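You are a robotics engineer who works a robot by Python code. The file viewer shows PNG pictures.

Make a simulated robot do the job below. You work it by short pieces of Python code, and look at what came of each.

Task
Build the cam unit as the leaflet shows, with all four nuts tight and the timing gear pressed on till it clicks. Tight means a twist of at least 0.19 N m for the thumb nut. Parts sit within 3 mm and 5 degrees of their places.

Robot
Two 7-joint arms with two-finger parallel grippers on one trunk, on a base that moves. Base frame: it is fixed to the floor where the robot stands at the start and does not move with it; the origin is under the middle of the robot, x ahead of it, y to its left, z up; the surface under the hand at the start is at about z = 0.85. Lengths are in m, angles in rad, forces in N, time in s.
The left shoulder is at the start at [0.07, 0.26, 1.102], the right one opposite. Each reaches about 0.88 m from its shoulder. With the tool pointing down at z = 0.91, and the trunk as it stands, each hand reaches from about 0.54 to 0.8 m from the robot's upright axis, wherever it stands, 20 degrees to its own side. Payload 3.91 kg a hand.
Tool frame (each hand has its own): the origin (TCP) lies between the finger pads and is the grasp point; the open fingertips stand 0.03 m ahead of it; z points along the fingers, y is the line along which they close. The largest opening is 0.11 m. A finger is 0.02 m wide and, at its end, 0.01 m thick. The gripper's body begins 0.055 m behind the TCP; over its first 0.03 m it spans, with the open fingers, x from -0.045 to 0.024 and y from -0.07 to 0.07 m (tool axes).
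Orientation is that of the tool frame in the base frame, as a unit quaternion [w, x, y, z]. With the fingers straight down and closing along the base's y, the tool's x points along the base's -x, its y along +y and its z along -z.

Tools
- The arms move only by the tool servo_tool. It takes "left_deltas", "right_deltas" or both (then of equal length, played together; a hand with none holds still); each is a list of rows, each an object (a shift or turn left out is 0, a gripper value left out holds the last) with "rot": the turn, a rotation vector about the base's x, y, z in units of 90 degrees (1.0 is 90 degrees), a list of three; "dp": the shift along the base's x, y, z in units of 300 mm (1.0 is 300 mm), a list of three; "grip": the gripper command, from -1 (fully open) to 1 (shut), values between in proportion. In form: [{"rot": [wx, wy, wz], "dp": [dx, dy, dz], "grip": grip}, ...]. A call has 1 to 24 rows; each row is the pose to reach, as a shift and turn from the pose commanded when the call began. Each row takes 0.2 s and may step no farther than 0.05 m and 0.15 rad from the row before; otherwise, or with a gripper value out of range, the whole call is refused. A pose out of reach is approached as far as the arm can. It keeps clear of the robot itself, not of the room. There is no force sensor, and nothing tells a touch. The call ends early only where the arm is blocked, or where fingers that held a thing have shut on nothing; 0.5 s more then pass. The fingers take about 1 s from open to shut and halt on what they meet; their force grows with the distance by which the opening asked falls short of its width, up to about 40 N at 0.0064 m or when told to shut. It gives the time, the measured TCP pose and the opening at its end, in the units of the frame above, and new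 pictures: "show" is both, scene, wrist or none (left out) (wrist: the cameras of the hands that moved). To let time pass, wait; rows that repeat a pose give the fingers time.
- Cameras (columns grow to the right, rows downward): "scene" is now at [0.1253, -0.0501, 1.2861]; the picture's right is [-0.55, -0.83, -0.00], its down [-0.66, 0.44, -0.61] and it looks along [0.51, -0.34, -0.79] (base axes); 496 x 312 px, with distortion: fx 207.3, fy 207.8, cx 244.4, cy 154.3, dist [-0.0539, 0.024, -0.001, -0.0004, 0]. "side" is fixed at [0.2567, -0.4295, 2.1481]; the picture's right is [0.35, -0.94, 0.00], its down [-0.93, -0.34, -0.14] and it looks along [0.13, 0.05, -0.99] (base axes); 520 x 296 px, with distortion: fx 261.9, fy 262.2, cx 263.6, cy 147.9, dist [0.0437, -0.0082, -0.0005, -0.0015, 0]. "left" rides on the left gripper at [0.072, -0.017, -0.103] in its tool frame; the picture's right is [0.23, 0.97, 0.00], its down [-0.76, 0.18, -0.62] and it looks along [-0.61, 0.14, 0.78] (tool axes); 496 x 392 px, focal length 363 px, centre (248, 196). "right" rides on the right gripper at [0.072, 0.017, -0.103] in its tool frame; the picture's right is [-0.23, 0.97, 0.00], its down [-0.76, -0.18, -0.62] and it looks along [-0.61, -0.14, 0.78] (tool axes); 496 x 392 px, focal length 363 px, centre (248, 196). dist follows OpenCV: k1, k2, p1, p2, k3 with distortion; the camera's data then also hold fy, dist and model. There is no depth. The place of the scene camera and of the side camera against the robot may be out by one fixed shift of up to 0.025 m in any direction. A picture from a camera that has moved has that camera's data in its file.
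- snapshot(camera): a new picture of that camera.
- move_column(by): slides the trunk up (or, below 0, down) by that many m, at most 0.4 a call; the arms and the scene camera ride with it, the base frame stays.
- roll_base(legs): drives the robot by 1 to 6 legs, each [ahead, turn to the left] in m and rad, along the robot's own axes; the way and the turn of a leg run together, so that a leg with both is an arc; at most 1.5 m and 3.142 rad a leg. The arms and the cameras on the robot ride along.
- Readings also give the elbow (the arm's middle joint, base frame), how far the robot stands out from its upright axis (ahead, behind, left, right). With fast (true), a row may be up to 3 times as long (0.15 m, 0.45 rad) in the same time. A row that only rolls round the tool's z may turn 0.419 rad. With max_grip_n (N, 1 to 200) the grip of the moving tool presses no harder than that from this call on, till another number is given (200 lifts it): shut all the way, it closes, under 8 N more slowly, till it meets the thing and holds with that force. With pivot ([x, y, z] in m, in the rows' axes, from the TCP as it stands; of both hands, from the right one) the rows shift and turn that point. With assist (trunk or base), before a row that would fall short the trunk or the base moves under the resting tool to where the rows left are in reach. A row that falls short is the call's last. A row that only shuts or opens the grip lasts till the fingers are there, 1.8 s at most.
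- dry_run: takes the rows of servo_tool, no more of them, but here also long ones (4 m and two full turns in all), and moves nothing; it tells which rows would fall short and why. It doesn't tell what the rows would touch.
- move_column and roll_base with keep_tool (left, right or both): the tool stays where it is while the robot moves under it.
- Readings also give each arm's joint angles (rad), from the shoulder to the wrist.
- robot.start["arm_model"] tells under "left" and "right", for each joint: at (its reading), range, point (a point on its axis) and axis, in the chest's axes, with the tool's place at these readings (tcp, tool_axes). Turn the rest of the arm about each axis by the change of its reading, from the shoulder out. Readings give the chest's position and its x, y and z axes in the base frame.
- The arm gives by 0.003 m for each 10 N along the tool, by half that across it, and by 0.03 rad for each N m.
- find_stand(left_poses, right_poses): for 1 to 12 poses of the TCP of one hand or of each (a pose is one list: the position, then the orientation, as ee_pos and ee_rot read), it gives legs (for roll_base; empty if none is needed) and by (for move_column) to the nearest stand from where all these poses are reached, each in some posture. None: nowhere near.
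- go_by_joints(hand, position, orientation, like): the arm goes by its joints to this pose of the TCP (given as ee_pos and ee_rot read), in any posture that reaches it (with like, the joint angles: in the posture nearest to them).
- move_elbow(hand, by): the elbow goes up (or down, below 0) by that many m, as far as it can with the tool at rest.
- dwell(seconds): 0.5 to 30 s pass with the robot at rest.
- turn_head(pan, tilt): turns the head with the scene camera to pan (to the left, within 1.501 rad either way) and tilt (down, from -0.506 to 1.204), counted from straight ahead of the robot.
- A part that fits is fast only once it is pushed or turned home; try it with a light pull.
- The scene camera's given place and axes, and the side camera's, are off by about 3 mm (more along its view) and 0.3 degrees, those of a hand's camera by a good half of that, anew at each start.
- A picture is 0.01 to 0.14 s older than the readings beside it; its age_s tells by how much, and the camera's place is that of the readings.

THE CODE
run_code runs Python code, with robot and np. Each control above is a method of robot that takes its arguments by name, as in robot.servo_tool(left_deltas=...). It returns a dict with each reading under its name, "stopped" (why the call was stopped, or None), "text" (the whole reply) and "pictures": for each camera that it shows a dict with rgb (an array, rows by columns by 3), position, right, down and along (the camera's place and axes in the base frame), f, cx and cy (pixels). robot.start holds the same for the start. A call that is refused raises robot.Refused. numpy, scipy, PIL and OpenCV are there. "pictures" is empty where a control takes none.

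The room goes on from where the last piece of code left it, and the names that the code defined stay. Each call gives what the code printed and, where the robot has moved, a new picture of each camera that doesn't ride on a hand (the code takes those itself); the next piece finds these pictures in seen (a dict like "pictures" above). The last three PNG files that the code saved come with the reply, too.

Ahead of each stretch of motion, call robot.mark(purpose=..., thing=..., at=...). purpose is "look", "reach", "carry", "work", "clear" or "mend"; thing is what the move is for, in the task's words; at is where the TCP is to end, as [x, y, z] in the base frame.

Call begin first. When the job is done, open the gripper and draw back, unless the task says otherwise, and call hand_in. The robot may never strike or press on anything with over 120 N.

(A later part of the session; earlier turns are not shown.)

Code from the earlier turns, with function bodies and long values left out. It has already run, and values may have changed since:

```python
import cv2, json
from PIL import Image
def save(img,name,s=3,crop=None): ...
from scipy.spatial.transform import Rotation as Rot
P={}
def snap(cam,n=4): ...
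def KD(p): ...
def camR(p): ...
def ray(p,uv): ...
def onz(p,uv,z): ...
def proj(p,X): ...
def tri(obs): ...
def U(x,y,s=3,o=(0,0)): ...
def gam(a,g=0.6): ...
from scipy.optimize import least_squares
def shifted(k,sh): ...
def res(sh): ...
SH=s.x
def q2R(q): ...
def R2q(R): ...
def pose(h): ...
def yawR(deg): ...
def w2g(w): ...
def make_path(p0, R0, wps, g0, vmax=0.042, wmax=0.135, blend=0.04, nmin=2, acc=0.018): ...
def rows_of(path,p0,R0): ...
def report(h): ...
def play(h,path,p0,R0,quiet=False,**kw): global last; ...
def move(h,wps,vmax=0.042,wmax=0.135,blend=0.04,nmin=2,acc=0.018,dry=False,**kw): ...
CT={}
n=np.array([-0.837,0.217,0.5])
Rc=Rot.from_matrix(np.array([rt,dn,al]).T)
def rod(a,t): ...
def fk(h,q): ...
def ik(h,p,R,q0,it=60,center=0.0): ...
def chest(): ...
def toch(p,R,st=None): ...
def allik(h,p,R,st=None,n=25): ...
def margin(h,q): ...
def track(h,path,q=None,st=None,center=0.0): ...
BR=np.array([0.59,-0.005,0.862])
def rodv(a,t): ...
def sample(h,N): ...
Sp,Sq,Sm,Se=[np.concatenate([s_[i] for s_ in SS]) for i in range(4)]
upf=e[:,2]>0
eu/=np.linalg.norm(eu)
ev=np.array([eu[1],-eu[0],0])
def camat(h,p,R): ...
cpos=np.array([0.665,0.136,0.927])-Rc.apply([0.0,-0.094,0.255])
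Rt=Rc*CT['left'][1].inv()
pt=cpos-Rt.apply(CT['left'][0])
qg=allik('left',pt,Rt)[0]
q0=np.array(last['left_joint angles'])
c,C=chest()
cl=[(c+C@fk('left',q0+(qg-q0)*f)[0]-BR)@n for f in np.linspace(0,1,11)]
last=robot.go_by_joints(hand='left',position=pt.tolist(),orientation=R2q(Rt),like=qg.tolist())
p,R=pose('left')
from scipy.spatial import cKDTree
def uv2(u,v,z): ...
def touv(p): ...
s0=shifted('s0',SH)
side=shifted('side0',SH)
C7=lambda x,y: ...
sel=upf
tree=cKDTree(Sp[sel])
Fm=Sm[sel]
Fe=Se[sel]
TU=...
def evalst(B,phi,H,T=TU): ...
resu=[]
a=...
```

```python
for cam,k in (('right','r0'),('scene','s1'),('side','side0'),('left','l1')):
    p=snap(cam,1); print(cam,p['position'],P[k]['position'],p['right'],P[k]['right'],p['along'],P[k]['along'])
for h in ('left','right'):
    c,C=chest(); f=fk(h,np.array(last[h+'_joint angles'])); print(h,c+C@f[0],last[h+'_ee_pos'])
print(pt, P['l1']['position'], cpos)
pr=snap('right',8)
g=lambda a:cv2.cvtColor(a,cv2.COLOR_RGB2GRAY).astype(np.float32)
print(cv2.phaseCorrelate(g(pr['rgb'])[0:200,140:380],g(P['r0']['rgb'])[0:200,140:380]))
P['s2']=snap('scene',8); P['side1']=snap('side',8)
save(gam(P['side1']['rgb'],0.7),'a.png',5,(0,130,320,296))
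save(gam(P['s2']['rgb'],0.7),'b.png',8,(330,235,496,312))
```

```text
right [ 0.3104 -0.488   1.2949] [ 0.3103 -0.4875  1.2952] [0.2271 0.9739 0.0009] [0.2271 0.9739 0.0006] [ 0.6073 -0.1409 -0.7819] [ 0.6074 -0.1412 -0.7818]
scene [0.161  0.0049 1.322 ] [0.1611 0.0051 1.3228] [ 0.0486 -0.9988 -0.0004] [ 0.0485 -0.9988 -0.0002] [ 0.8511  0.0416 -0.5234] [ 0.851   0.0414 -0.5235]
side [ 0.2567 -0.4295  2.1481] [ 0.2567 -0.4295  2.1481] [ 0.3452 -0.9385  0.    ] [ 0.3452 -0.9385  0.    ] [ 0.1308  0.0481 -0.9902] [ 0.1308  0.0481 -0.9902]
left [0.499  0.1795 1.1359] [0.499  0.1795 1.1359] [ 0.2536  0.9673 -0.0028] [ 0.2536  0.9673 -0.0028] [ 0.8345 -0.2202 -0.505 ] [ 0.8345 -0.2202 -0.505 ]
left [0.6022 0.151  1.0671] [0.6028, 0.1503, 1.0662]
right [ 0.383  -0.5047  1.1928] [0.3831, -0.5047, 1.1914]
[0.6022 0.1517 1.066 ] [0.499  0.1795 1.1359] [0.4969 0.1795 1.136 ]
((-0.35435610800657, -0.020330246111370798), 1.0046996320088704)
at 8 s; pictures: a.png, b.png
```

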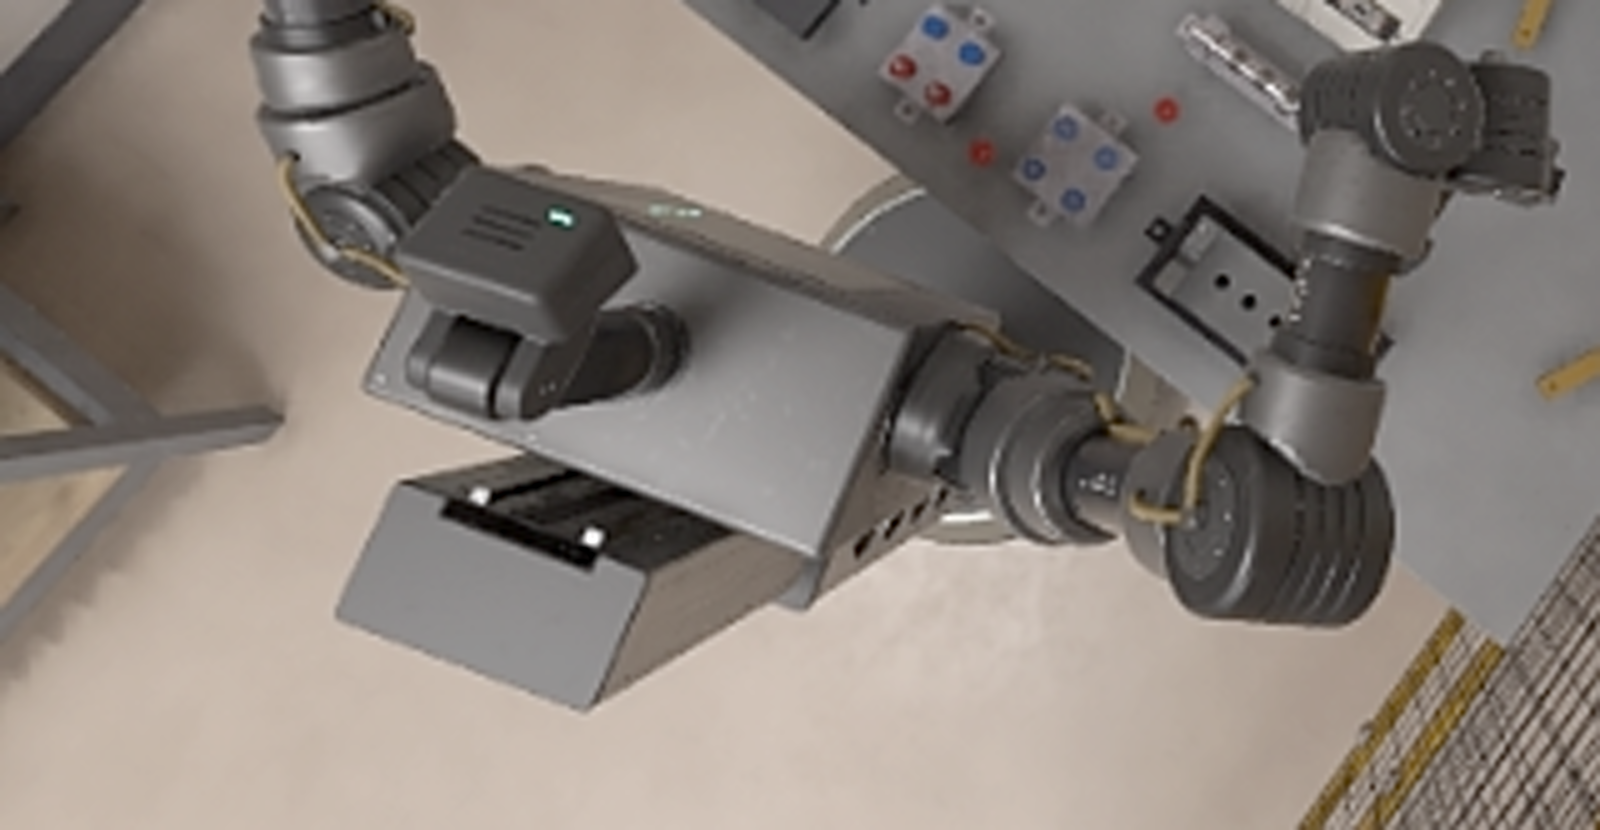

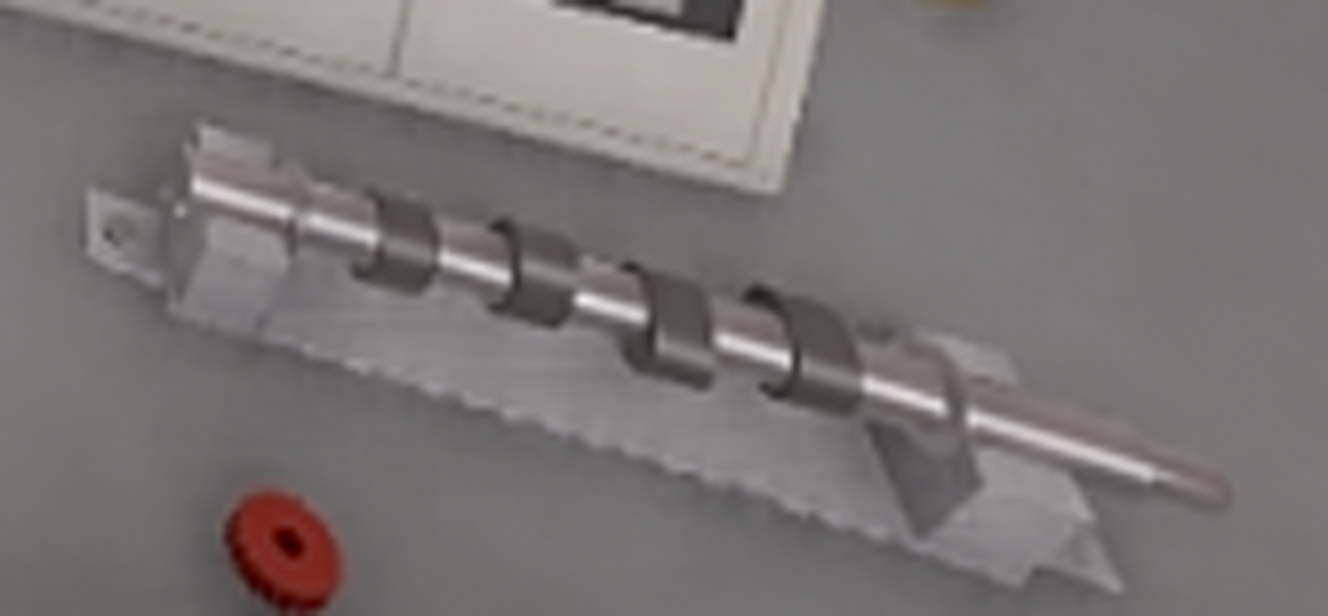

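```python
PHI=35; Bw=uv2(-0.337,-0.046,0); HD=np.radians(PHI-17.1); ST=(Bw[0],Bw[1],HD,1.42); print(ST)
def lookpose(h,cpos,target,uvpx=(248,130),roll=180):
    al=np.array(target)-cpos; al/=np.linalg.norm(al); rt_=np.cross(al,[0,0,1.]); rt_/=np.linalg.norm(rt_); dn=np.cross(al,rt_)
    R=Rot.from_matrix(np.array([rt_,dn,al]).T)*Rot.from_euler('z',roll,degrees=True)
    d=np.array([(uvpx[0]-248)/363,(uvpx[1]-196)/363,1]); d/=np.linalg.norm(d); ax=np.cross(d,[0,0,1.])
    R=R*Rot.from_rotvec(ax/np.linalg.norm(ax)*np.arccos(d[2]))
    Rt=R*CT[h][1].inv(); return cpos-Rt.apply(CT[h][0]),Rt
def w_of(st,x): return rod([0,0,1],st[2])@x+np.array([st[0],st[1],st[3]])
for cp in [(-0.10,0.03,1.06),(-0.18,0.0,1.05)]:
  for roll in (180,160,200,90,-90,0):
    pL,RL=lookpose('left',uv2(*cp),uv2(-0.33,0.32,0.95),roll=roll)
    for q in allik('left',pL,RL,ST,14):
        f=fk('left',q); print(cp,roll,'tcp',touv(pL).round(2),q.round(2),margin('left',q).min().round(2),'elbow',f[2][3].round(2),'wrist',f[2][5].round(2))
pR=uv2(-0.13,0.32,1.10); RR=yawR(-107.1)
for q in allik('right',pR,RR,ST,20): print(q.round(2),margin('right',q).min().round(2),touv(w_of(ST,fk('right',q)[2][3])))
print(proj(camat('right',pR,RR),[uv2(-0.058,0.344,0.905),uv2(-0.107,0.294,0.905),uv2(-0.228,0.32,0.935),uv2(-0.4,0.32,0.935)]))
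```

```text
(np.float64(-0.1430273993773437), np.float64(-0.30859060748401573), np.float64(0.312413936106985), 1.42)
(-0.1, 0.03, 1.06) 180 tcp [-0.18  0.13  1.04] [ 0.49  0.61 -1.39  2.47 -0.66 -1.01  0.86] 0.04 elbow [ 0.23  0.45 -0.29] wrist [ 0.2   0.16 -0.25]
(-0.1, 0.03, 1.06) 180 tcp [-0.18  0.13  1.04] [-0.38 -0.1  -0.71  2.49  1.21 -1.76 -2.12] 0.02 elbow [-0.05  0.2  -0.36] wrist [ 0.2   0.16 -0.25]
(-0.1, 0.03, 1.06) 160 tcp [-0.18  0.13  1.04] [ 0.59  0.65 -1.4   2.41 -0.73 -0.72  1.25] 0.1 elbow [ 0.25  0.46 -0.26] wrist [ 0.23  0.17 -0.25]
(-0.1, 0.03, 1.06) 160 tcp [-0.18  0.13  1.04] [-0.23 -0.03 -0.71  2.42  1.34 -2.01 -1.82] 0.0 elbow [ 0.01  0.23 -0.37] wrist [ 0.23  0.17 -0.25]
(-0.1, 0.03, 1.06) 200 tcp [-0.18  0.13  1.04] [-0.04  0.54 -1.11  2.48 -0.14 -1.14 -0.35] 0.04 elbow [ 0.07  0.43 -0.34] wrist [ 0.16  0.15 -0.25]
(-0.1, 0.03, 1.06) 200 tcp [-0.18  0.13  1.04] [ 1.07  0.06 -2.18  2.51 -1.31 -1.61  2.1 ] 0.0 elbow [ 0.39  0.26 -0.2 ] wrist [ 0.16  0.15 -0.25]
(-0.1, 0.03, 1.06) 90 tcp [-0.16  0.14  1.02] [ 0.35  0.72 -1.13  2.03 -0.66  0.17  1.93] 0.48 elbow [ 0.19  0.49 -0.28] wrist [ 0.29  0.22 -0.35]
(-0.1, 0.03, 1.06) -90 tcp [-0.19  0.12  1.02] [-0.32  0.55 -1.27  2.22  0.58 -0.21 -2.1 ] 0.29 elbow [-0.03  0.43 -0.32] wrist [ 0.08  0.16 -0.35]
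(-0.1, 0.03, 1.06) -90 tcp [-0.19  0.12  1.02] [ 2.95  2.57  1.68  2.22  0.74 -0.21 -2.09] 0.0 elbow [ 0.01  0.44 -0.33] wrist [ 0.08  0.16 -0.35]
(-0.1, 0.03, 1.06) -90 tcp [-0.19  0.12  1.02] [-0.58  0.43 -0.86  2.23  0.2  -0.2  -2.13] 0.29 elbow [-0.11  0.4  -0.31] wrist [ 0.08  0.16 -0.35]
(-0.1, 0.03, 1.06) 0 tcp [-0.17  0.12  1.01] [ 0.38  0.66 -1.93  1.82  0.7   0.51 -2.94] 0.06 elbow [ 0.18  0.47 -0.3 ] wrist [ 0.18  0.22 -0.45]
(-0.1, 0.03, 1.06) 0 tcp [-0.17  0.12  1.01] [-0.41  0.25 -0.24  1.8  -1.02  0.44  2.78] 0.22 elbow [-0.05  0.35 -0.35] wrist [ 0.18  0.22 -0.45]
(-0.18, 0.0, 1.05) 180 tcp [-0.23  0.12  1.03] [-0.4   0.27 -1.07  2.44  0.46 -1.16 -0.79] 0.07 elbow [-0.06  0.33 -0.35] wrist [ 0.12  0.11 -0.26]
(-0.18, 0.0, 1.05) 160 tcp [-0.23  0.12  1.03] [ 0.11  0.52 -1.24  2.43 -0.38 -1.07  0.77] 0.08 elbow [ 0.12  0.42 -0.34] wrist [ 0.15  0.13 -0.26]
(-0.18, 0.0, 1.05) 160 tcp [-0.23  0.12  1.03] [-0.58 -0.33 -0.65  2.46  1.37 -1.66 -2.09] 0.06 elbow [-0.1   0.12 -0.31] wrist [ 0.15  0.13 -0.26]
(-0.18, 0.0, 1.05) 160 tcp [-0.23  0.12  1.03] [ 1.17 -0.28 -2.44  2.46 -1.42 -1.65 -2.9 ] 0.04 elbow [ 0.39  0.14 -0.16] wrist [ 0.15  0.13 -0.26]
(-0.18, 0.0, 1.05) 200 tcp [-0.24  0.11  1.03] [-0.53  0.14 -1.16  2.41  0.88 -0.92 -1.61] 0.1 elbow [-0.11  0.29 -0.33] wrist [ 0.09  0.09 -0.26]
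(-0.18, 0.0, 1.05) 90 tcp [-0.22  0.12  1.02] [ 0.1   0.68 -1.16  2.14 -0.38 -0.08  1.79] 0.38 elbow [ 0.11  0.48 -0.31] wrist [ 0.2   0.19 -0.36]
(-0.18, 0.0, 1.05) -90 tcp [-0.25  0.1   1.01] [-0.44  0.32 -1.41  2.06  0.89 -0.01 -2.26] 0.45 elbow [-0.08  0.35 -0.34] wrist [ 0.02  0.08 -0.36]
(-0.18, 0.0, 1.05) 0 tcp [-0.23  0.11  1.  ] [ 0.36  0.39 -2.31  1.72  1.3   0.32 -3.  ] 0.0 elbow [ 0.18  0.38 -0.34] wrist [ 0.09  0.16 -0.46]
(-0.18, 0.0, 1.05) 0 tcp [-0.23  0.11  1.  ] [-0.61  0.13 -0.29  1.78 -0.84  0.46  2.56] 0.44 elbow [-0.12  0.3  -0.33] wrist [ 0.09  0.16 -0.46]
[ 1.72  0.05 -1.98  1.93 -1.14  0.   -0.68] 0.32 [-0.2869  0.4645  1.4642]
[[258.6829 -95.5581]
 [206.7975   6.6026]
 [273.8041 156.3134]
 [301.4344 279.222 ]]
at 8 s; pictures: none, as the robot has not moved
```

```python
robot.mark(purpose='clear',thing='cam unit leaflet',at=[0.6028,0.1503,1.384])
last=robot.move_column(by=0.318); print(last['text'])
def to_now(p,R,st):
    pc,Rc_=toch(p,R,st); c,C=chest(); return c+C@pc,Rot.from_matrix(C@Rc_)
pL,RL=lookpose('left',uv2(-0.16,0.005,1.05),uv2(-0.33,0.32,0.95),roll=90)
pn,Rn=to_now(pL,RL,ST); print(pn)
p0,R0=pose('left'); wp=[((p0+pn)/2+[0.0,0.03,-0.06],Rot.from_rotvec(0.55*(Rn*R0.inv()).as_rotvec())*R0),(pn,Rn)]
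path=make_path(p0,R0,wp,-1,blend=0.2); qs,es=track('left',path); print(qs.round(2),es.round(4))
d=move('left',wp,blend=0.2,dry=True)
```

```text
t: 12.1
left_ee_pos: [0.6033, 0.1503, 1.3829]
left_ee_rot: [0.183, 0.235, 0.954, -0.004]
left_width: 0.11
left_joint angles: [2.197, 0.372, -1.885, 1.623, -1.251, 0.269, 2.365]
left_elbow: [0.3717, 0.3718, 1.6241]
right_ee_pos: [0.3833, -0.5053, 1.5088]
right_ee_rot: [0.0, -0.001, 1.0, 0.0]
right_width: 0.1102
right_joint angles: [-0.099, 2.56, 0.154, 1.639, -1.443, 0.977, 1.843]
right_elbow: [0.1314, -0.4626, 1.7343]
trunk travel left (down, up): [-0.93, 0.01]
robot x, y, heading: [0.0007, -0.0018, 0.001]
stands out: [0.65, 0.284, 0.444, 0.574]
chest position: [0.0005, 0.0007, 1.4201]
chest axes: [[1.0, 0.0, -0.0003], [0.0, 1.0, 0.0], [0.0003, 0.0, 1.0]]
head pan, tilt: [0.049, 0.552]
[0.2145 0.0135 1.016 ]
[[ 2.18  0.39 -1.87  1.67 -1.23  0.26  2.41]
 [ 2.13  0.45 -1.84  1.77 -1.19  0.22  2.49]
 [ 2.06  0.52 -1.81  1.9  -1.12  0.18  2.57]
 [ 1.98  0.59 -1.79  2.   -1.05  0.12  2.63]
 [ 1.89  0.65 -1.78  2.09 -0.97  0.06  2.67]
 [ 1.79  0.71 -1.78  2.16 -0.88 -0.01  2.67]
 [ 1.69  0.75 -1.79  2.22 -0.78 -0.07  2.65]
 [ 1.57  0.79 -1.8   2.26 -0.68 -0.13  2.59]
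 [ 1.44  0.82 -1.81  2.29 -0.56 -0.18  2.52]
 [ 1.3   0.84 -1.82  2.3  -0.44 -0.21  2.42]
 [ 1.16  0.84 -1.83  2.3  -0.32 -0.22  2.31]
 [ 1.02  0.83 -1.84  2.28 -0.2  -0.2   2.2 ]
 [ 0.88  0.8  -1.86  2.25 -0.08 -0.16  2.09]
 [ 0.74  0.76 -1.87  2.19  0.02 -0.09  1.99]
 [ 0.66  0.73 -1.88  2.14  0.07 -0.03  1.94]
 [ 0.63  0.72 -1.89  2.12  0.1   0.    1.92]] [0. 0. 0. 0. 0. 0. 0. 0. 0. 0. 0. 0. 0. 0. 0. 0.]
16 rows; every row is in reach
at 12 s; pictures: scene, side
```

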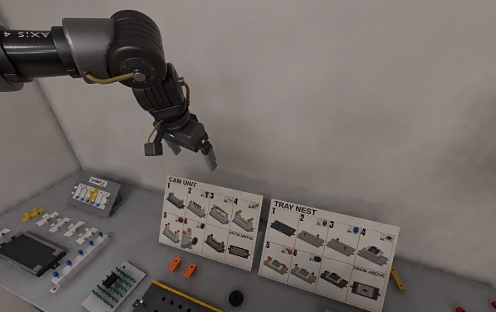

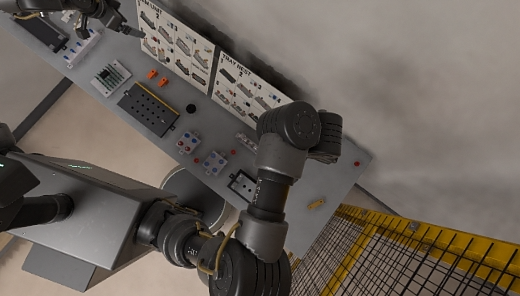

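```python
robot.mark(purpose='clear',thing='cam unit leaflet',at=pn.tolist())
move('left',wp,blend=0.2); print(last['left_elbow'],last['chest position'])
pR=uv2(-0.075,0.32,1.09); RR=yawR(-107.1)
pn,Rn=to_now(pR,RR,ST); qg=allik('right',pn,Rn)[0]; print(pn,qg)
q0=np.array(last['right_joint angles']); c,C=chest()
for f in np.linspace(0,1,11):
    F=fk('right',q0+(qg-q0)*f); print(touv(c+C@F[0]),touv(c+C@F[2][3]),F[1][:,2])
```

```text
left t 15.6 pos [0.2139 0.0151 1.0178] ypr [ -3.62  -5.61 -76.32] w 0.11 q [ 0.634  0.73  -1.895  2.128  0.106 -0.003  1.913] 
[0.2386, 0.4898, 1.1714] [0.0005, 0.0004, 1.4205]
[0.4505 0.0052 1.0903] [ 1.6809 -0.0532 -1.9722  1.6971 -1.1533  0.0595 -0.7902]
[-0.3687  0.5141  1.5099] [-0.4038  0.2635  1.7345] [-0.0012  0.0004 -1.    ]
[-0.4557  0.4979  1.4451] [-0.4951  0.2381  1.6725] [ 0.0807  0.1646 -0.983 ]
[-0.4882  0.4887  1.3473] [-0.5575  0.2324  1.5855] [ 0.1248  0.3362 -0.9335]
[-0.4606  0.4923  1.243 ] [-0.5847  0.2519  1.4892] [ 0.1192  0.4984 -0.8587]
[-0.3814  0.5039  1.1564] [-0.5747  0.2954  1.4005] [ 0.0572  0.6268 -0.7771]
[-0.2694  0.5124  1.1012] [-0.5302  0.3557  1.3345] [-0.0538  0.6957 -0.7164]
[-0.1477  0.5076  1.0776] [-0.4575  0.4208  1.3009] [-0.1852  0.6855 -0.7041]
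[-0.0374  0.4871  1.0751] [-0.3656  0.477   1.3027] [-0.2895  0.5905 -0.7533]
[0.0479 0.458  1.0803] [-0.2643  0.5117  1.3354] [-0.3138  0.4227 -0.8502]
[0.1045 0.4341 1.085 ] [-0.1633  0.5165  1.389 ] [-0.2192  0.2117 -0.9524]
[0.1374 0.429  1.0903] [-0.0705  0.4881  1.4497] [ 0.  0. -1.]
at 16 s; pictures: scene, side
```

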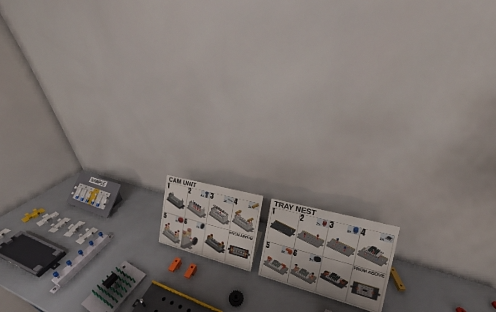

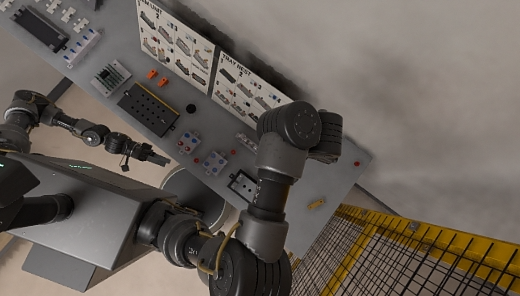

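```python
robot.mark(purpose='reach',thing='tappets',at=pR.tolist())
last=robot.go_by_joints(hand='right',position=pn.tolist(),orientation=R2q(Rn),like=qg.tolist()); report('right')
assert not last['stopped']
a=np.arctan2(-Bw[1],-Bw[0]); dist=np.linalg.norm(Bw)
last=robot.roll_base(legs=[[0,float(a)],[-float(dist),0],[0,float(HD-a)]]); print(last['text'])
```

```text
right t 21.4 pos [0.451  0.005  1.0902] ypr [-125.08    0.21   -0.15] w 0.1102 q [ 1.688 -0.054 -1.983  1.7   -1.138  0.061 -0.785] 
t: 28.9
left_ee_pos: [0.0512, -0.2261, 1.0165]
left_ee_rot: [0.116, -0.069, 0.783, -0.607]
left_width: 0.11
left_joint angles: [0.632, 0.73, -1.894, 2.128, 0.105, -0.005, 1.913]
left_elbow: [-0.0675, 0.235, 1.1704]
right_ee_pos: [0.281, -0.1637, 1.0889]
right_ee_rot: [0.001, 0.805, 0.594, -0.001]
right_width: 0.1102
right_joint angles: [1.688, -0.059, -1.983, 1.695, -1.145, 0.066, -0.784]
right_elbow: [0.3403, -0.3701, 1.4514]
trunk travel left (down, up): [-0.93, 0.01]
robot x, y, heading: [-0.1452, -0.3056, 0.312]
stands out: [0.533, 0.284, 0.564, 0.323]
chest position: [-0.1448, -0.3086, 1.4206]
chest axes: [[0.9509, 0.3095, -0.0002], [-0.3095, 0.9509, 0.0001], [0.0002, 0.0, 1.0]]
head pan, tilt: [0.049, 0.552]
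at 29 s; pictures: scene, side
```

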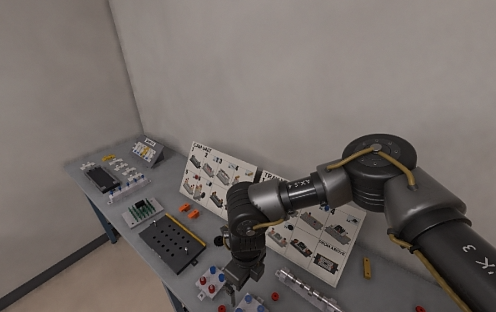

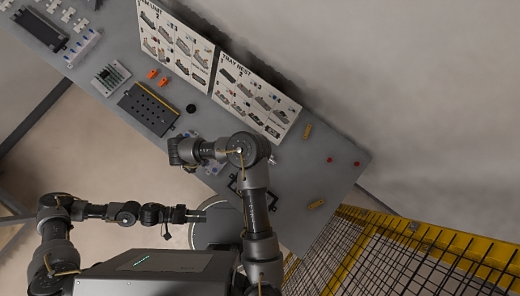

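```python
robot.mark(purpose='look',thing='cam unit',at=last['right_ee_pos'])
last=robot.turn_head(pan=-0.6,tilt=1.05)
def shot(name,cam,n=6):
    p=snap(cam,n); P[name]=p
    if cam in('left','right'):
        p['tcp'],p['R']=pose(cam); p['q']=np.array(last[cam+'_joint angles']); p['w']=last[cam+'_width']; p['chest']=chest()
        d=p['R'].inv()*Rot.from_matrix(camR(p))*CT[cam][1].inv()
        print(name,'cam in tool',p['R'].inv().apply(p['position']-p['tcp']),d.as_rotvec())
    return p
shot('r1','right',8); shot('l2','left',8)
save(gam(P['r1']['rgb'],0.75),'a.png',3,(0,0,496,300))
save(gam(np.rot90(P['l2']['rgb'],-1),0.75),'b.png',2.5)
```

```text
r1 cam in tool [ 0.0719  0.0175 -0.1036] [-0.002   0.0018 -0.0009]
l2 cam in tool [ 0.0718 -0.0179 -0.1029] [ 0.0045 -0.0005 -0.0005]
at 30 s; pictures: scene, side, a.png, b.png
```

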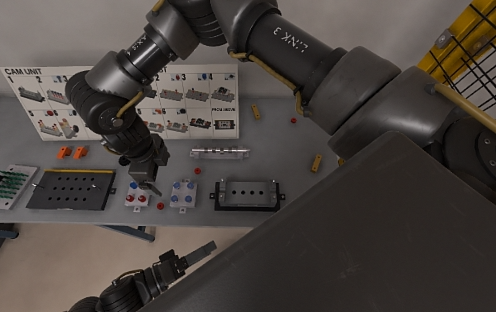

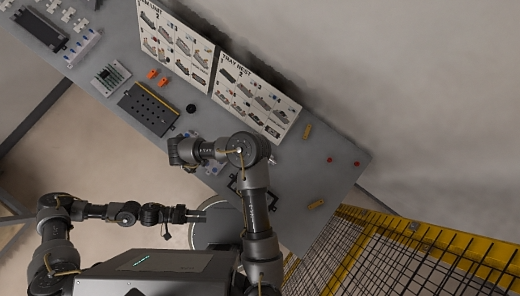

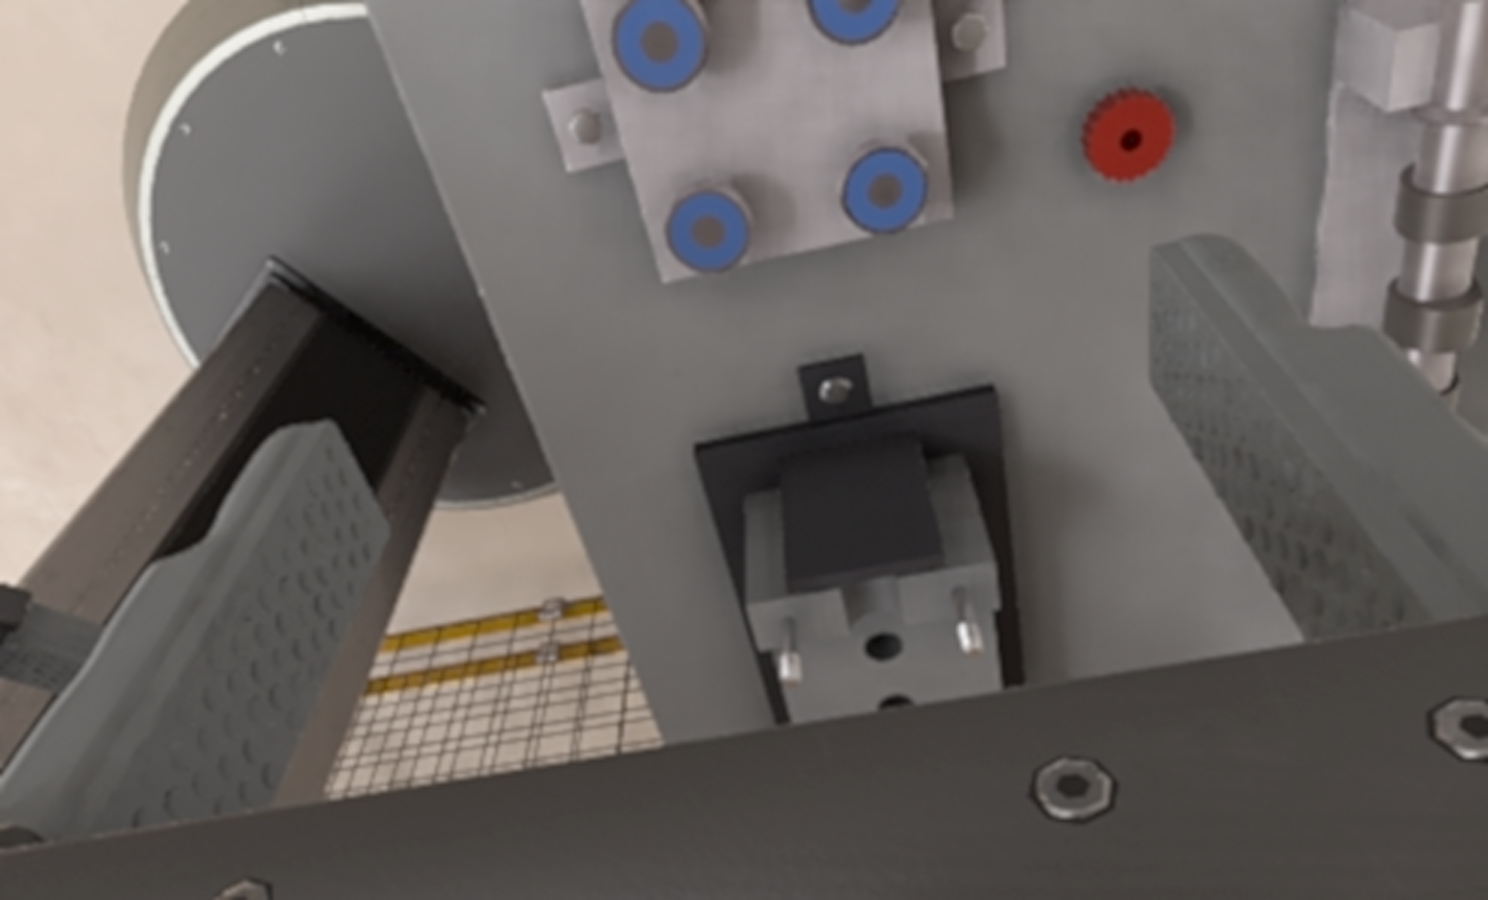

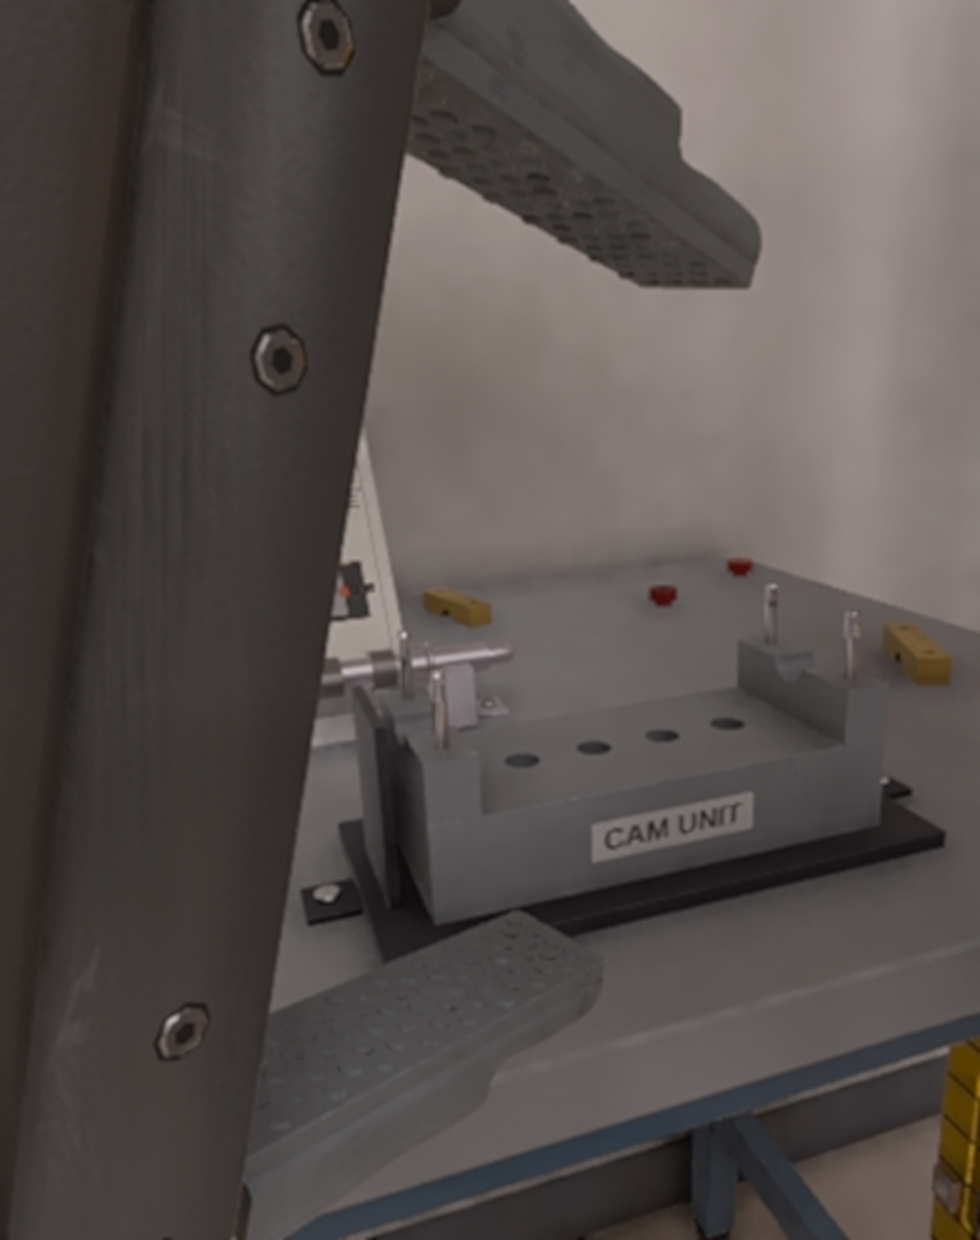

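```python
CTn={'right':(np.array([0.0722,0.0171,-0.1034]),CT['right'][1])}
def toolcam(h='right'):
    M=CTn[h][1].as_matrix(); return dict(position=CTn[h][0],right=M[:,0],down=M[:,1],along=M[:,2],f=363.1,cx=248.,cy=196.)
def view(p,name,s,crop,pts=None,g=0.7,lines=None,grid=10,ret=False):
    x0,y0,x1,y1=[int(c) for c in crop]; x0=max(x0,0);y0=max(y0,0); a=gam(p['rgb'],g)[y0:y1,x0:x1]; a=cv2.resize(a,None,fx=s,fy=s,interpolation=cv2.INTER_CUBIC).copy()
    T=lambda q:(int(round(((q[0]-x0+0.5)*s-0.5)*16)),int(round(((q[1]-y0+0.5)*s-0.5)*16)))
    if pts is not None:
        for q in pts: cv2.circle(a,T(q),40,(0,255,0),-1,cv2.LINE_AA,4)
    if lines is not None:
        for L in lines: cv2.polylines(a,[np.array([T(q) for q in L],np.int32)],False,(0,255,0),1,cv2.LINE_AA,4)
    if grid:
        for x in range(-(-x0//grid)*grid,x1,grid):
            X=int((x-x0+0.5)*s); cv2.line(a,(X,0),(X,8),(255,255,0),1); cv2.putText(a,str(x),(X-12,20),0,0.4,(255,255,0),1)
        for y in range(-(-y0//grid)*grid,y1,grid):
            Y=int((y-y0+0.5)*s); cv2.line(a,(0,Y),(8,Y),(255,255,0),1); cv2.putText(a,str(y),(10,Y+4),0,0.4,(255,255,0),1)
    if ret: return a
    Image.fromarray(a).save(name)
pads=[[sx*0.01,sy*0.0551,0.03] for sy in(-1,1) for sx in (1,-1)]
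uvp=proj(toolcam(),pads); print(uvp)
A_=view(P['r1'],'',10,(80,125,150,200),uvp,ret=True); B_=view(P['r1'],'',10,(360,68,430,143),uvp,ret=True)
Image.fromarray(np.hstack([A_,B_])).save('a.png')
view(P['r1'],'b.png',9,(220,110,355,245))
view(P['l2'],'c.png',5,(220,5,400,280))
```

```text
[[114.2537 141.4003]
 [134.2392 179.028 ]
 [383.9553  82.6033]
 [384.0382 128.9978]]
at 30 s; pictures: a.png, b.png, c.png
```

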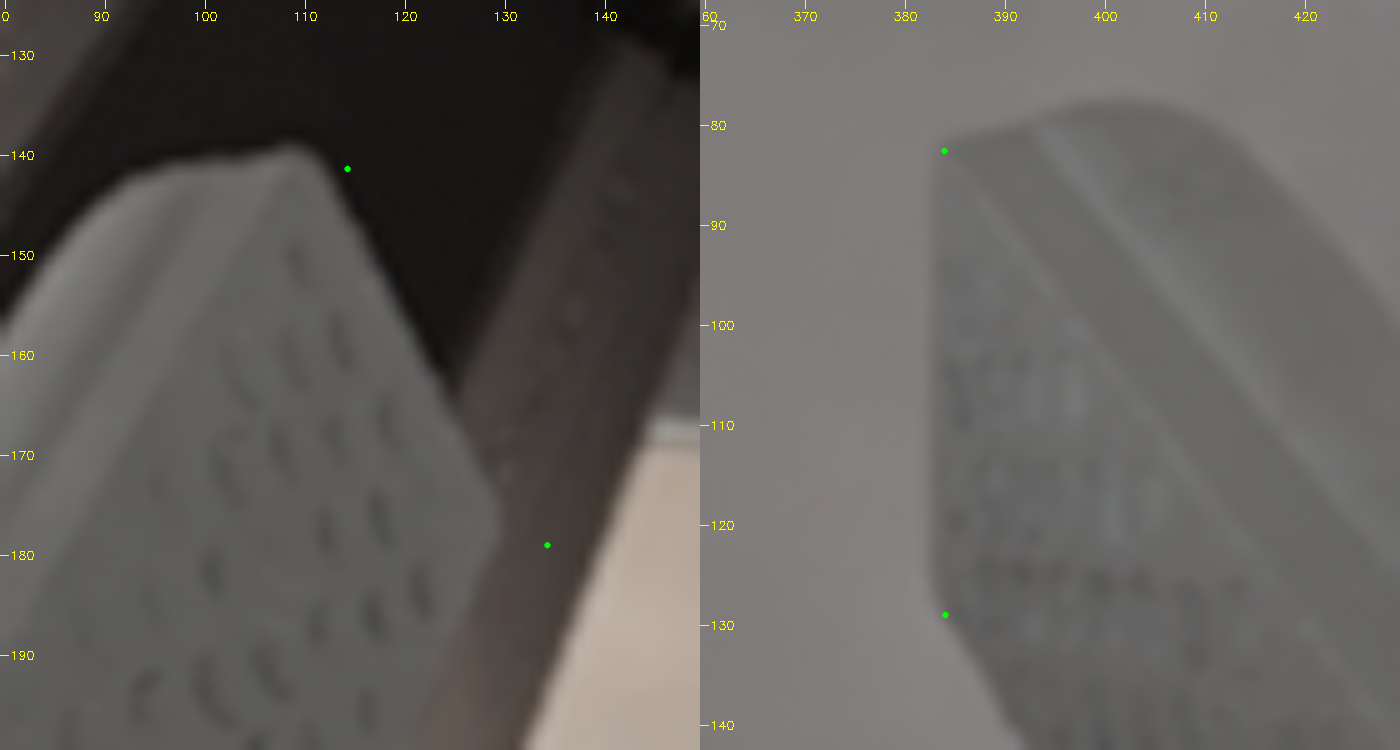

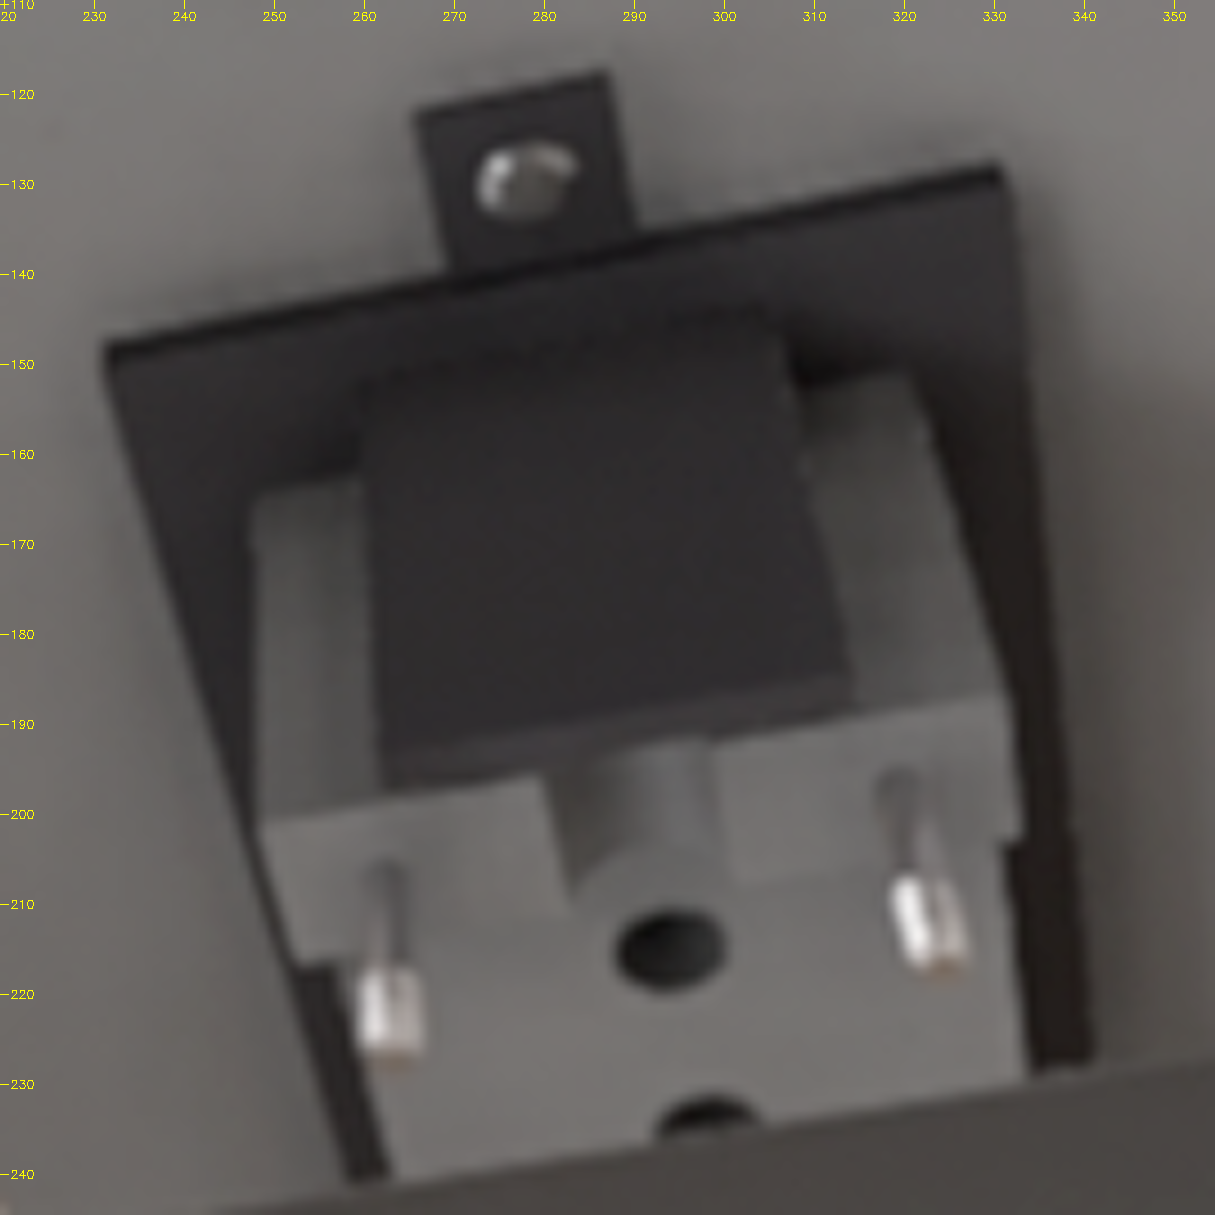

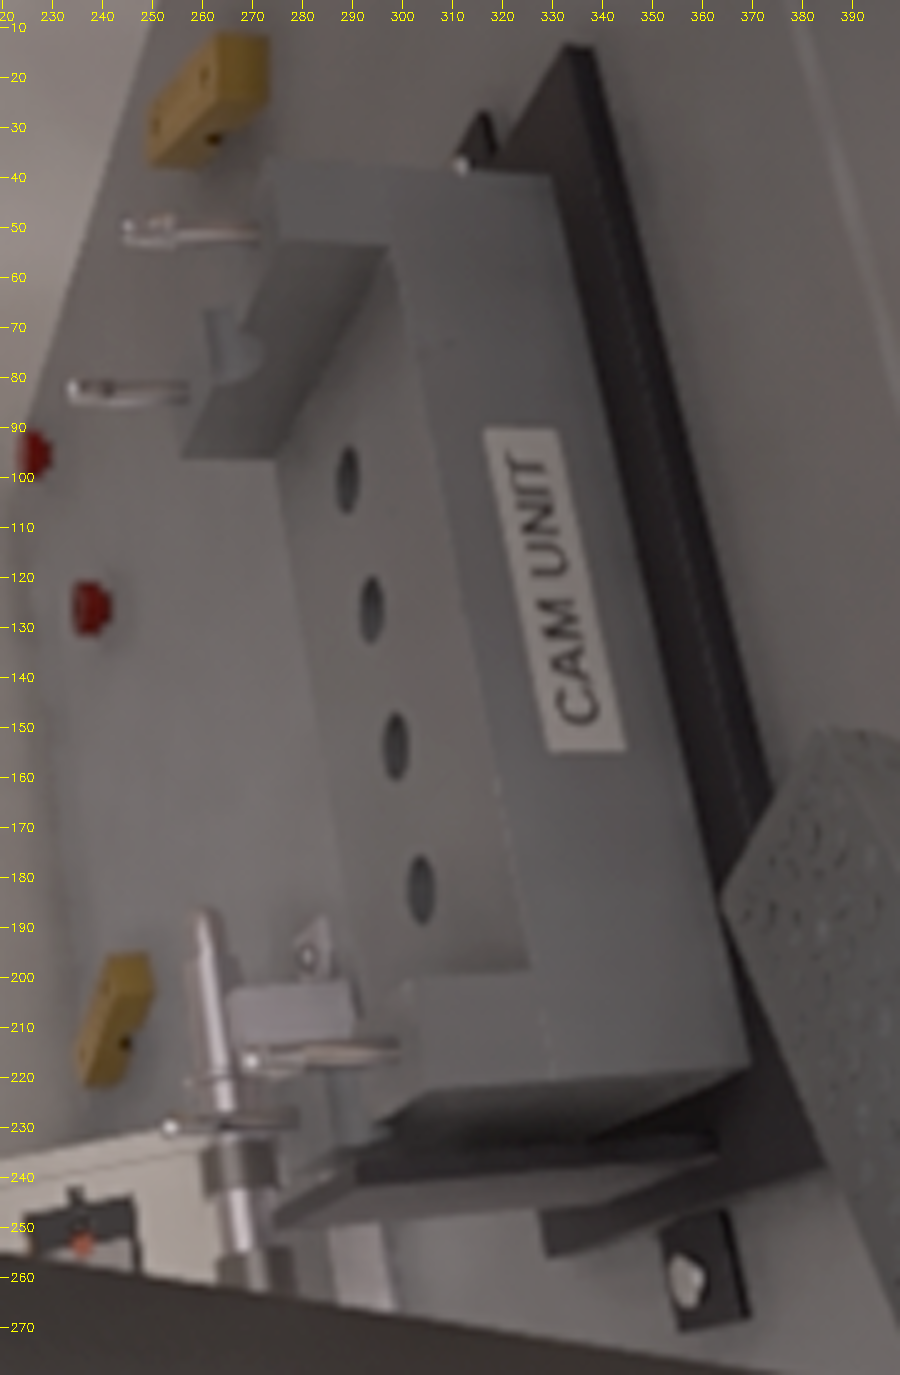

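```python
from scipy import ndimage as ndi
def featimg(p,mode):
    a=p['rgb'].astype(np.float32)
    return {'gray':a.mean(2),'blue':a[...,2]-a[...,0],'red':a[...,0]-a[...,2],'R':a[...,0],'B':a[...,2]}[mode]
def ellipse(p,c,r0,r1,mode='gray',sign=1,arc=None,it=3):
    # sub-pixel ellipse round c; sign=+1: feature grows outward
    I=featimg(p,mode); c=np.array(c,float)
    th=np.radians(np.arange(0,360,6) if arc is None else np.concatenate([np.arange(a,b,4) for a,b in arc]))
    for k in range(it):
        rr=np.arange(r0,r1,0.2); pts=[]
        for t in th:
            pr=ndi.map_coordinates(I,[c[1]+rr*np.sin(t),c[0]+rr*np.cos(t)],order=1,mode='nearest'); g=sign*ndi.gaussian_filter1d(pr,4,order=1,mode='nearest'); j=int(np.argmax(g))
            if 0<j<len(rr)-1:
                den=g[j-1]-2*g[j]+g[j+1]; r=rr[j]+0.2*(0.5*(g[j-1]-g[j+1])/den if den else 0); pts.append(c+r*np.array([np.cos(t),np.sin(t)]))
        pts=np.array(pts,np.float32)
        for rep in range(3):
            (ex,ey),(A,B),an=cv2.fitEllipse(pts); a_=np.radians(an); d=pts-[ex,ey]; x=d@[np.cos(a_),np.sin(a_)]; y=d@[-np.sin(a_),np.cos(a_)]
            e=(np.hypot(2*x/A,2*y/B)-1)*np.hypot(x,y); keep=abs(e)<max(0.3,2.2*e.std()); pts=pts[keep]
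        c=np.array([ex,ey])
    return c,(A,B),pts
def circ_on(p,pts,z):
    X=np.array([onz(p,q,z) for q in pts])[:,:2]; A=np.c_[2*X,np.ones(len(X))]; s=np.linalg.lstsq(A,(X**2).sum(1),rcond=None)[0]
    return np.array([s[0],s[1],z]),np.sqrt(s[2]+s[0]**2+s[1]**2)
def ctr(p,c,r0,r1,z,mode='gray',sign=1,arc=None):
    c,ax,pts=ellipse(p,c,r0,r1,mode,sign,arc); X,r=circ_on(p,pts,z); return proj(p,X)[0],r
# bundle adjustment
PAR=dict(u=(-0.314,.02),v=(0.319,.02),z=(0.93,.02),yaw=(0,.05),hp=(0.031,.005),zd=(-0.025,.01),sx=(0.085,.01),sy=(0.0275,.005),pw=(0.01,.003),bw=(0.04,.005),zb=(-0.065,.01),pl=(0.116,.01),pv=(0.052,.01),zt=(-0.072,.01),st=(0.028,.01))
for h in ('left','right'):
    for i in range(6): PAR[h+str(i)]=(0,0.002 if i<3 else 0.003)
VAL={k:v[0] for k,v in PAR.items()}
def UN(a,b,c,V=None):
    V=V or VAL; cs,sn=np.cos(V['yaw']),np.sin(V['yaw']); return uv2(V['u']+cs*a+sn*b,V['v']-sn*a+cs*b,V['z']+c)
OB=[]; TOB=[]
def addpt(n,X):
    for i in range(3): PAR[n+'_'+str(i)]=(X[i],0.05); VAL[n+'_'+str(i)]=X[i]
def getpt(f,V=None):
    V=V or VAL
    return np.array([V[f+'_%d'%i] for i in range(3)]) if f+'_0' in V else UN(*eval(f,{},V),V)
def handof(k): return 'left' if k[0]=='l' else 'right'
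def adj(p,d):
    R=camR(p); q=dict(p); q['position']=p['position']+R@d[:3]; M=R@cv2.Rodrigues(np.array(d[3:],float))[0]; q['right'],q['down'],q['along']=M.T; return q
def cam(k,V=None,own=True):
    V=V or VAL; h=handof(k); return adj(P[k],np.array([V[h+str(i)]+(V.get(k+'#%d'%i,0) if own else 0) for i in range(6)]))
def tcam(V=None):
    V=V or VAL; return adj(toolcam(),np.array([V['right'+str(i)] for i in range(6)]))
def pj(c,X):
    d=np.array(X)-c['position']; z=d@c['along']; return np.array([c['cx']+c['f']*(d@c['right'])/z,c['cy']+c['f']*(d@c['down'])/z])
def solve(show=True,sp=0.0003,sr=0.0008):
    for k in {o[0] for o in OB}:
        for i in range(6): PAR[k+'#%d'%i]=(0,sp if i<3 else sr); VAL.setdefault(k+'#%d'%i,0)
    keys=list(PAR); mu=np.array([PAR[k][0] for k in keys]); sg=np.array([PAR[k][1] for k in keys])
    def f(x):
        V=dict(zip(keys,mu+x*sg)); cs={k:cam(k,V) for k in {o[0] for o in OB}}; tc=tcam(V); ps={n:getpt(n,V) for n in {o[1] for o in OB}}
        return np.concatenate([(pj(cs[k],ps[n])-uv)/s for k,n,uv,s in OB]+[(pj(tc,X)-uv)/np.array(s) for X,uv,s in TOB]+[x])
    s=least_squares(f,(np.array([VAL[k] for k in keys])-mu)/sg,method='lm'); VAL.update(dict(zip(keys,mu+s.x*sg)))
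    sd=np.sqrt(np.diag(np.linalg.inv(s.jac.T@s.jac)))*sg
    if show:
        print(' '.join('%s=%.2f(%.2f)'%(k,VAL[k]*1e3,d*1e3) for k,d in zip(keys,sd) if '#' not in k and '_' not in k))
        for k in sorted({o[0] for o in OB}): print(k,np.round([VAL[k+'#%d'%i]*1e3 for i in range(6)],2),end='; ')
        print('\nbad:',[(o[0],o[1],np.round(s.fun[2*i:2*i+2]*o[3],1).tolist()) for i,o in enumerate(OB) if np.hypot(*s.fun[2*i:2*i+2])>2],'cost',round(2*s.cost,1),'n',2*len(OB))
B9=lambda x,y:np.array(U(x,y,9,(220,110))); C5=lambda x,y:np.array(U(x,y,5,(220,5)))
uv_,r_=ctr(P['r1'],B9(670,950),2,9,0.906); print('hole r',r_); OB.append(('r1','1.5*hp,0,zd',uv_,0.2))
for f,q in [('sx+pw,-bw,0',(258,826)),('sx+pw,bw,0',(1005,690)),('sx-pw,-bw,0',(298,967)),('sx-pw,bw,0',(1024,838)),('sx+pw,-bw,zb',(252,493)),('sx+pw,bw,zb',(912,370)),('pl,-pv,zt',(101,342)),('pl,pv,zt',(1001,159)),('sx,-sy,st',(392,1056)),('sx,sy,st',(944,962))]: OB.append(('r1',f,B9(*q),0.5))
for i,q in enumerate([(421,890),(396,746),(371,610),(348,480)]):
    c,ax,_=ellipse(P['l2'],C5(*q),0.5,10); print(c,ax); OB.append(('l2','%g*hp,0,zd'%(1.5-i),c,0.2))
for f,q in [('sx-pw,-bw,zd',(529,968)),('-sx+pw,-bw,zd',(391,246)),('-sx+pw,bw,zd',(276,460)),('-sx+pw,bw,0',(180,458)),('-sx+pw,-bw,0',(283,241)),('sx+pw,-bw,zb',(750,1064)),('-sx-pw,-bw,zb',(553,175)),('-pl,-pv,zt',(594,45)),('pl,pv,zt',(548,1258)),('sx,-sy,st',(243,1061)),('sx,sy,st',(163,1127)),('-sx,sy,st',(68,390)),('-sx,-sy,st',(123,233))]: OB.append(('l2',f,C5(*q),0.5))
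for X,uv_ in zip(pads,[(110.3,138.6),(130.2,176.2),(382.6,81.8),(382.6,127.8)]): TOB.append((X,np.array(uv_),(1.0,0.8)))
solve()
for n_,q in (('v4',(708,232)),('v2',(885,190)),('v3',(659,41))):
    uv_,r_=ctr(cam('r1'),U(*q),9,20,0.905,'blue',-1,arc=[(-40,220)] if n_=='v3' else None); uv2_,r2=ctr(cam('r1'),U(*q),2,9,0.905,'blue',1); print(n_,uv_,uv2_,r_,r2,touv(onz(cam('r1'),uv2_,0.905)))
    addpt(n_,onz(cam('r1'),uv2_,0.905)); OB.append(('r1',n_,uv2_,0.2))
    X,e=tri([(cam('r1'),uv2_),(s0,C7(*{'v4':(359,712),'v2':(308,568),'v3':(198,756)}[n_]))]); print(touv(X),e)
```

```text
hole r 0.006494023555551112
[303.7781 182.5486] (5.645205497741699, 13.930257797241211)
[298.7166 153.8795] (5.239966869354248, 13.600480079650879)
[293.9148 126.5087] (4.867080211639404, 13.370254516601562)
[289.1106 100.6721] (4.617019176483154, 13.662321090698242)
u=-316.38(1.90) v=324.42(0.75) z=921.85(1.70) yaw=-7.13(3.22) hp=31.66(0.23) zd=-24.18(0.36) sx=86.91(0.58) sy=27.74(0.31) pw=10.14(0.18) bw=39.87(0.28) zb=-63.95(0.59) pl=118.69(0.78) pv=54.42(0.46) zt=-68.79(0.64) st=28.33(0.41) left0=0.00(1.37) left1=0.68(1.54) left2=-0.57(1.52) left3=-3.01(2.57) left4=3.02(2.30) left5=-3.55(1.71) right0=0.99(0.46) right1=0.57(0.43) right2=1.08(0.52) right3=-0.00(2.56) right4=1.23(2.47) right5=-2.61(1.90)
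l2 [ 0.    0.02 -0.01 -0.21  0.21 -0.25]; r1 [ 0.01  0.01  0.01  0.07 -0.03  0.27]; 
bad: [('r1', 'pl,pv,zt', [1.0, 0.6]), ('l2', '-pl,-pv,zt', [-1.5, -0.4]), ('l2', 'pl,pv,zt', [2.4, -0.3])] cost 74.8 n 56
v4 [235.6278  76.82  ] [235.5879  76.8546] 0.009893574110980827 0.004474493371274381 [-0.1048  0.3016  0.905 ]
[-0.1104  0.2999  0.8895] [0.0001, 0.0001]
v2 [294.5186  63.2463] [294.5238  63.3086] 0.01002161968134718 0.004429332099526893 [-0.1049  0.3492  0.905 ]
[-0.1108  0.3501  0.8903] [0.0007, 0.0007]
v3 [219.3913  13.5825] [219.4067  13.6485] 0.009942100917397058 0.00448015411288665 [-0.0573  0.3017  0.905 ]
[-0.0601  0.3     0.8905] [0.0, 0.0]
at 30 s; pictures: none, as the robot has not moved
```

```python
OB=[(k,f,uv,2.0 if 'pl' in f else s) for k,f,uv,s in OB]
RV=yawR(-107.1)
robot.mark(purpose='reach',thing='tappet 1',at=uv2(-0.111,0.350,0.912).tolist())
move('right',[(uv2(-0.111,0.350,0.945),RV,0.036)])
shot('r2','right')
c=cam('r2'); view(c,'a.png',3,(0,0,496,300),[pj(c,uv2(-0.111,0.350,0.89)),pj(c,uv2(-0.1104,0.30,0.89))]+[pj(tcam(),[sx*0.01,sy*last['right_width']/2,0.03]) for sx in(-1,1) for sy in(-1,1)],grid=20)
```

```text
right t 32.0 pos [ 0.3002 -0.2087  0.9462] ypr [-106.99    0.16   -0.02] w 0.0355 q [ 1.421  0.007 -2.161  1.527 -0.97  -0.129 -1.002] 
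r2 cam in tool [ 0.0715  0.0178 -0.1038] [-0.0019  0.0005 -0.0003]
at 32 s; pictures: scene, side, a.png
```

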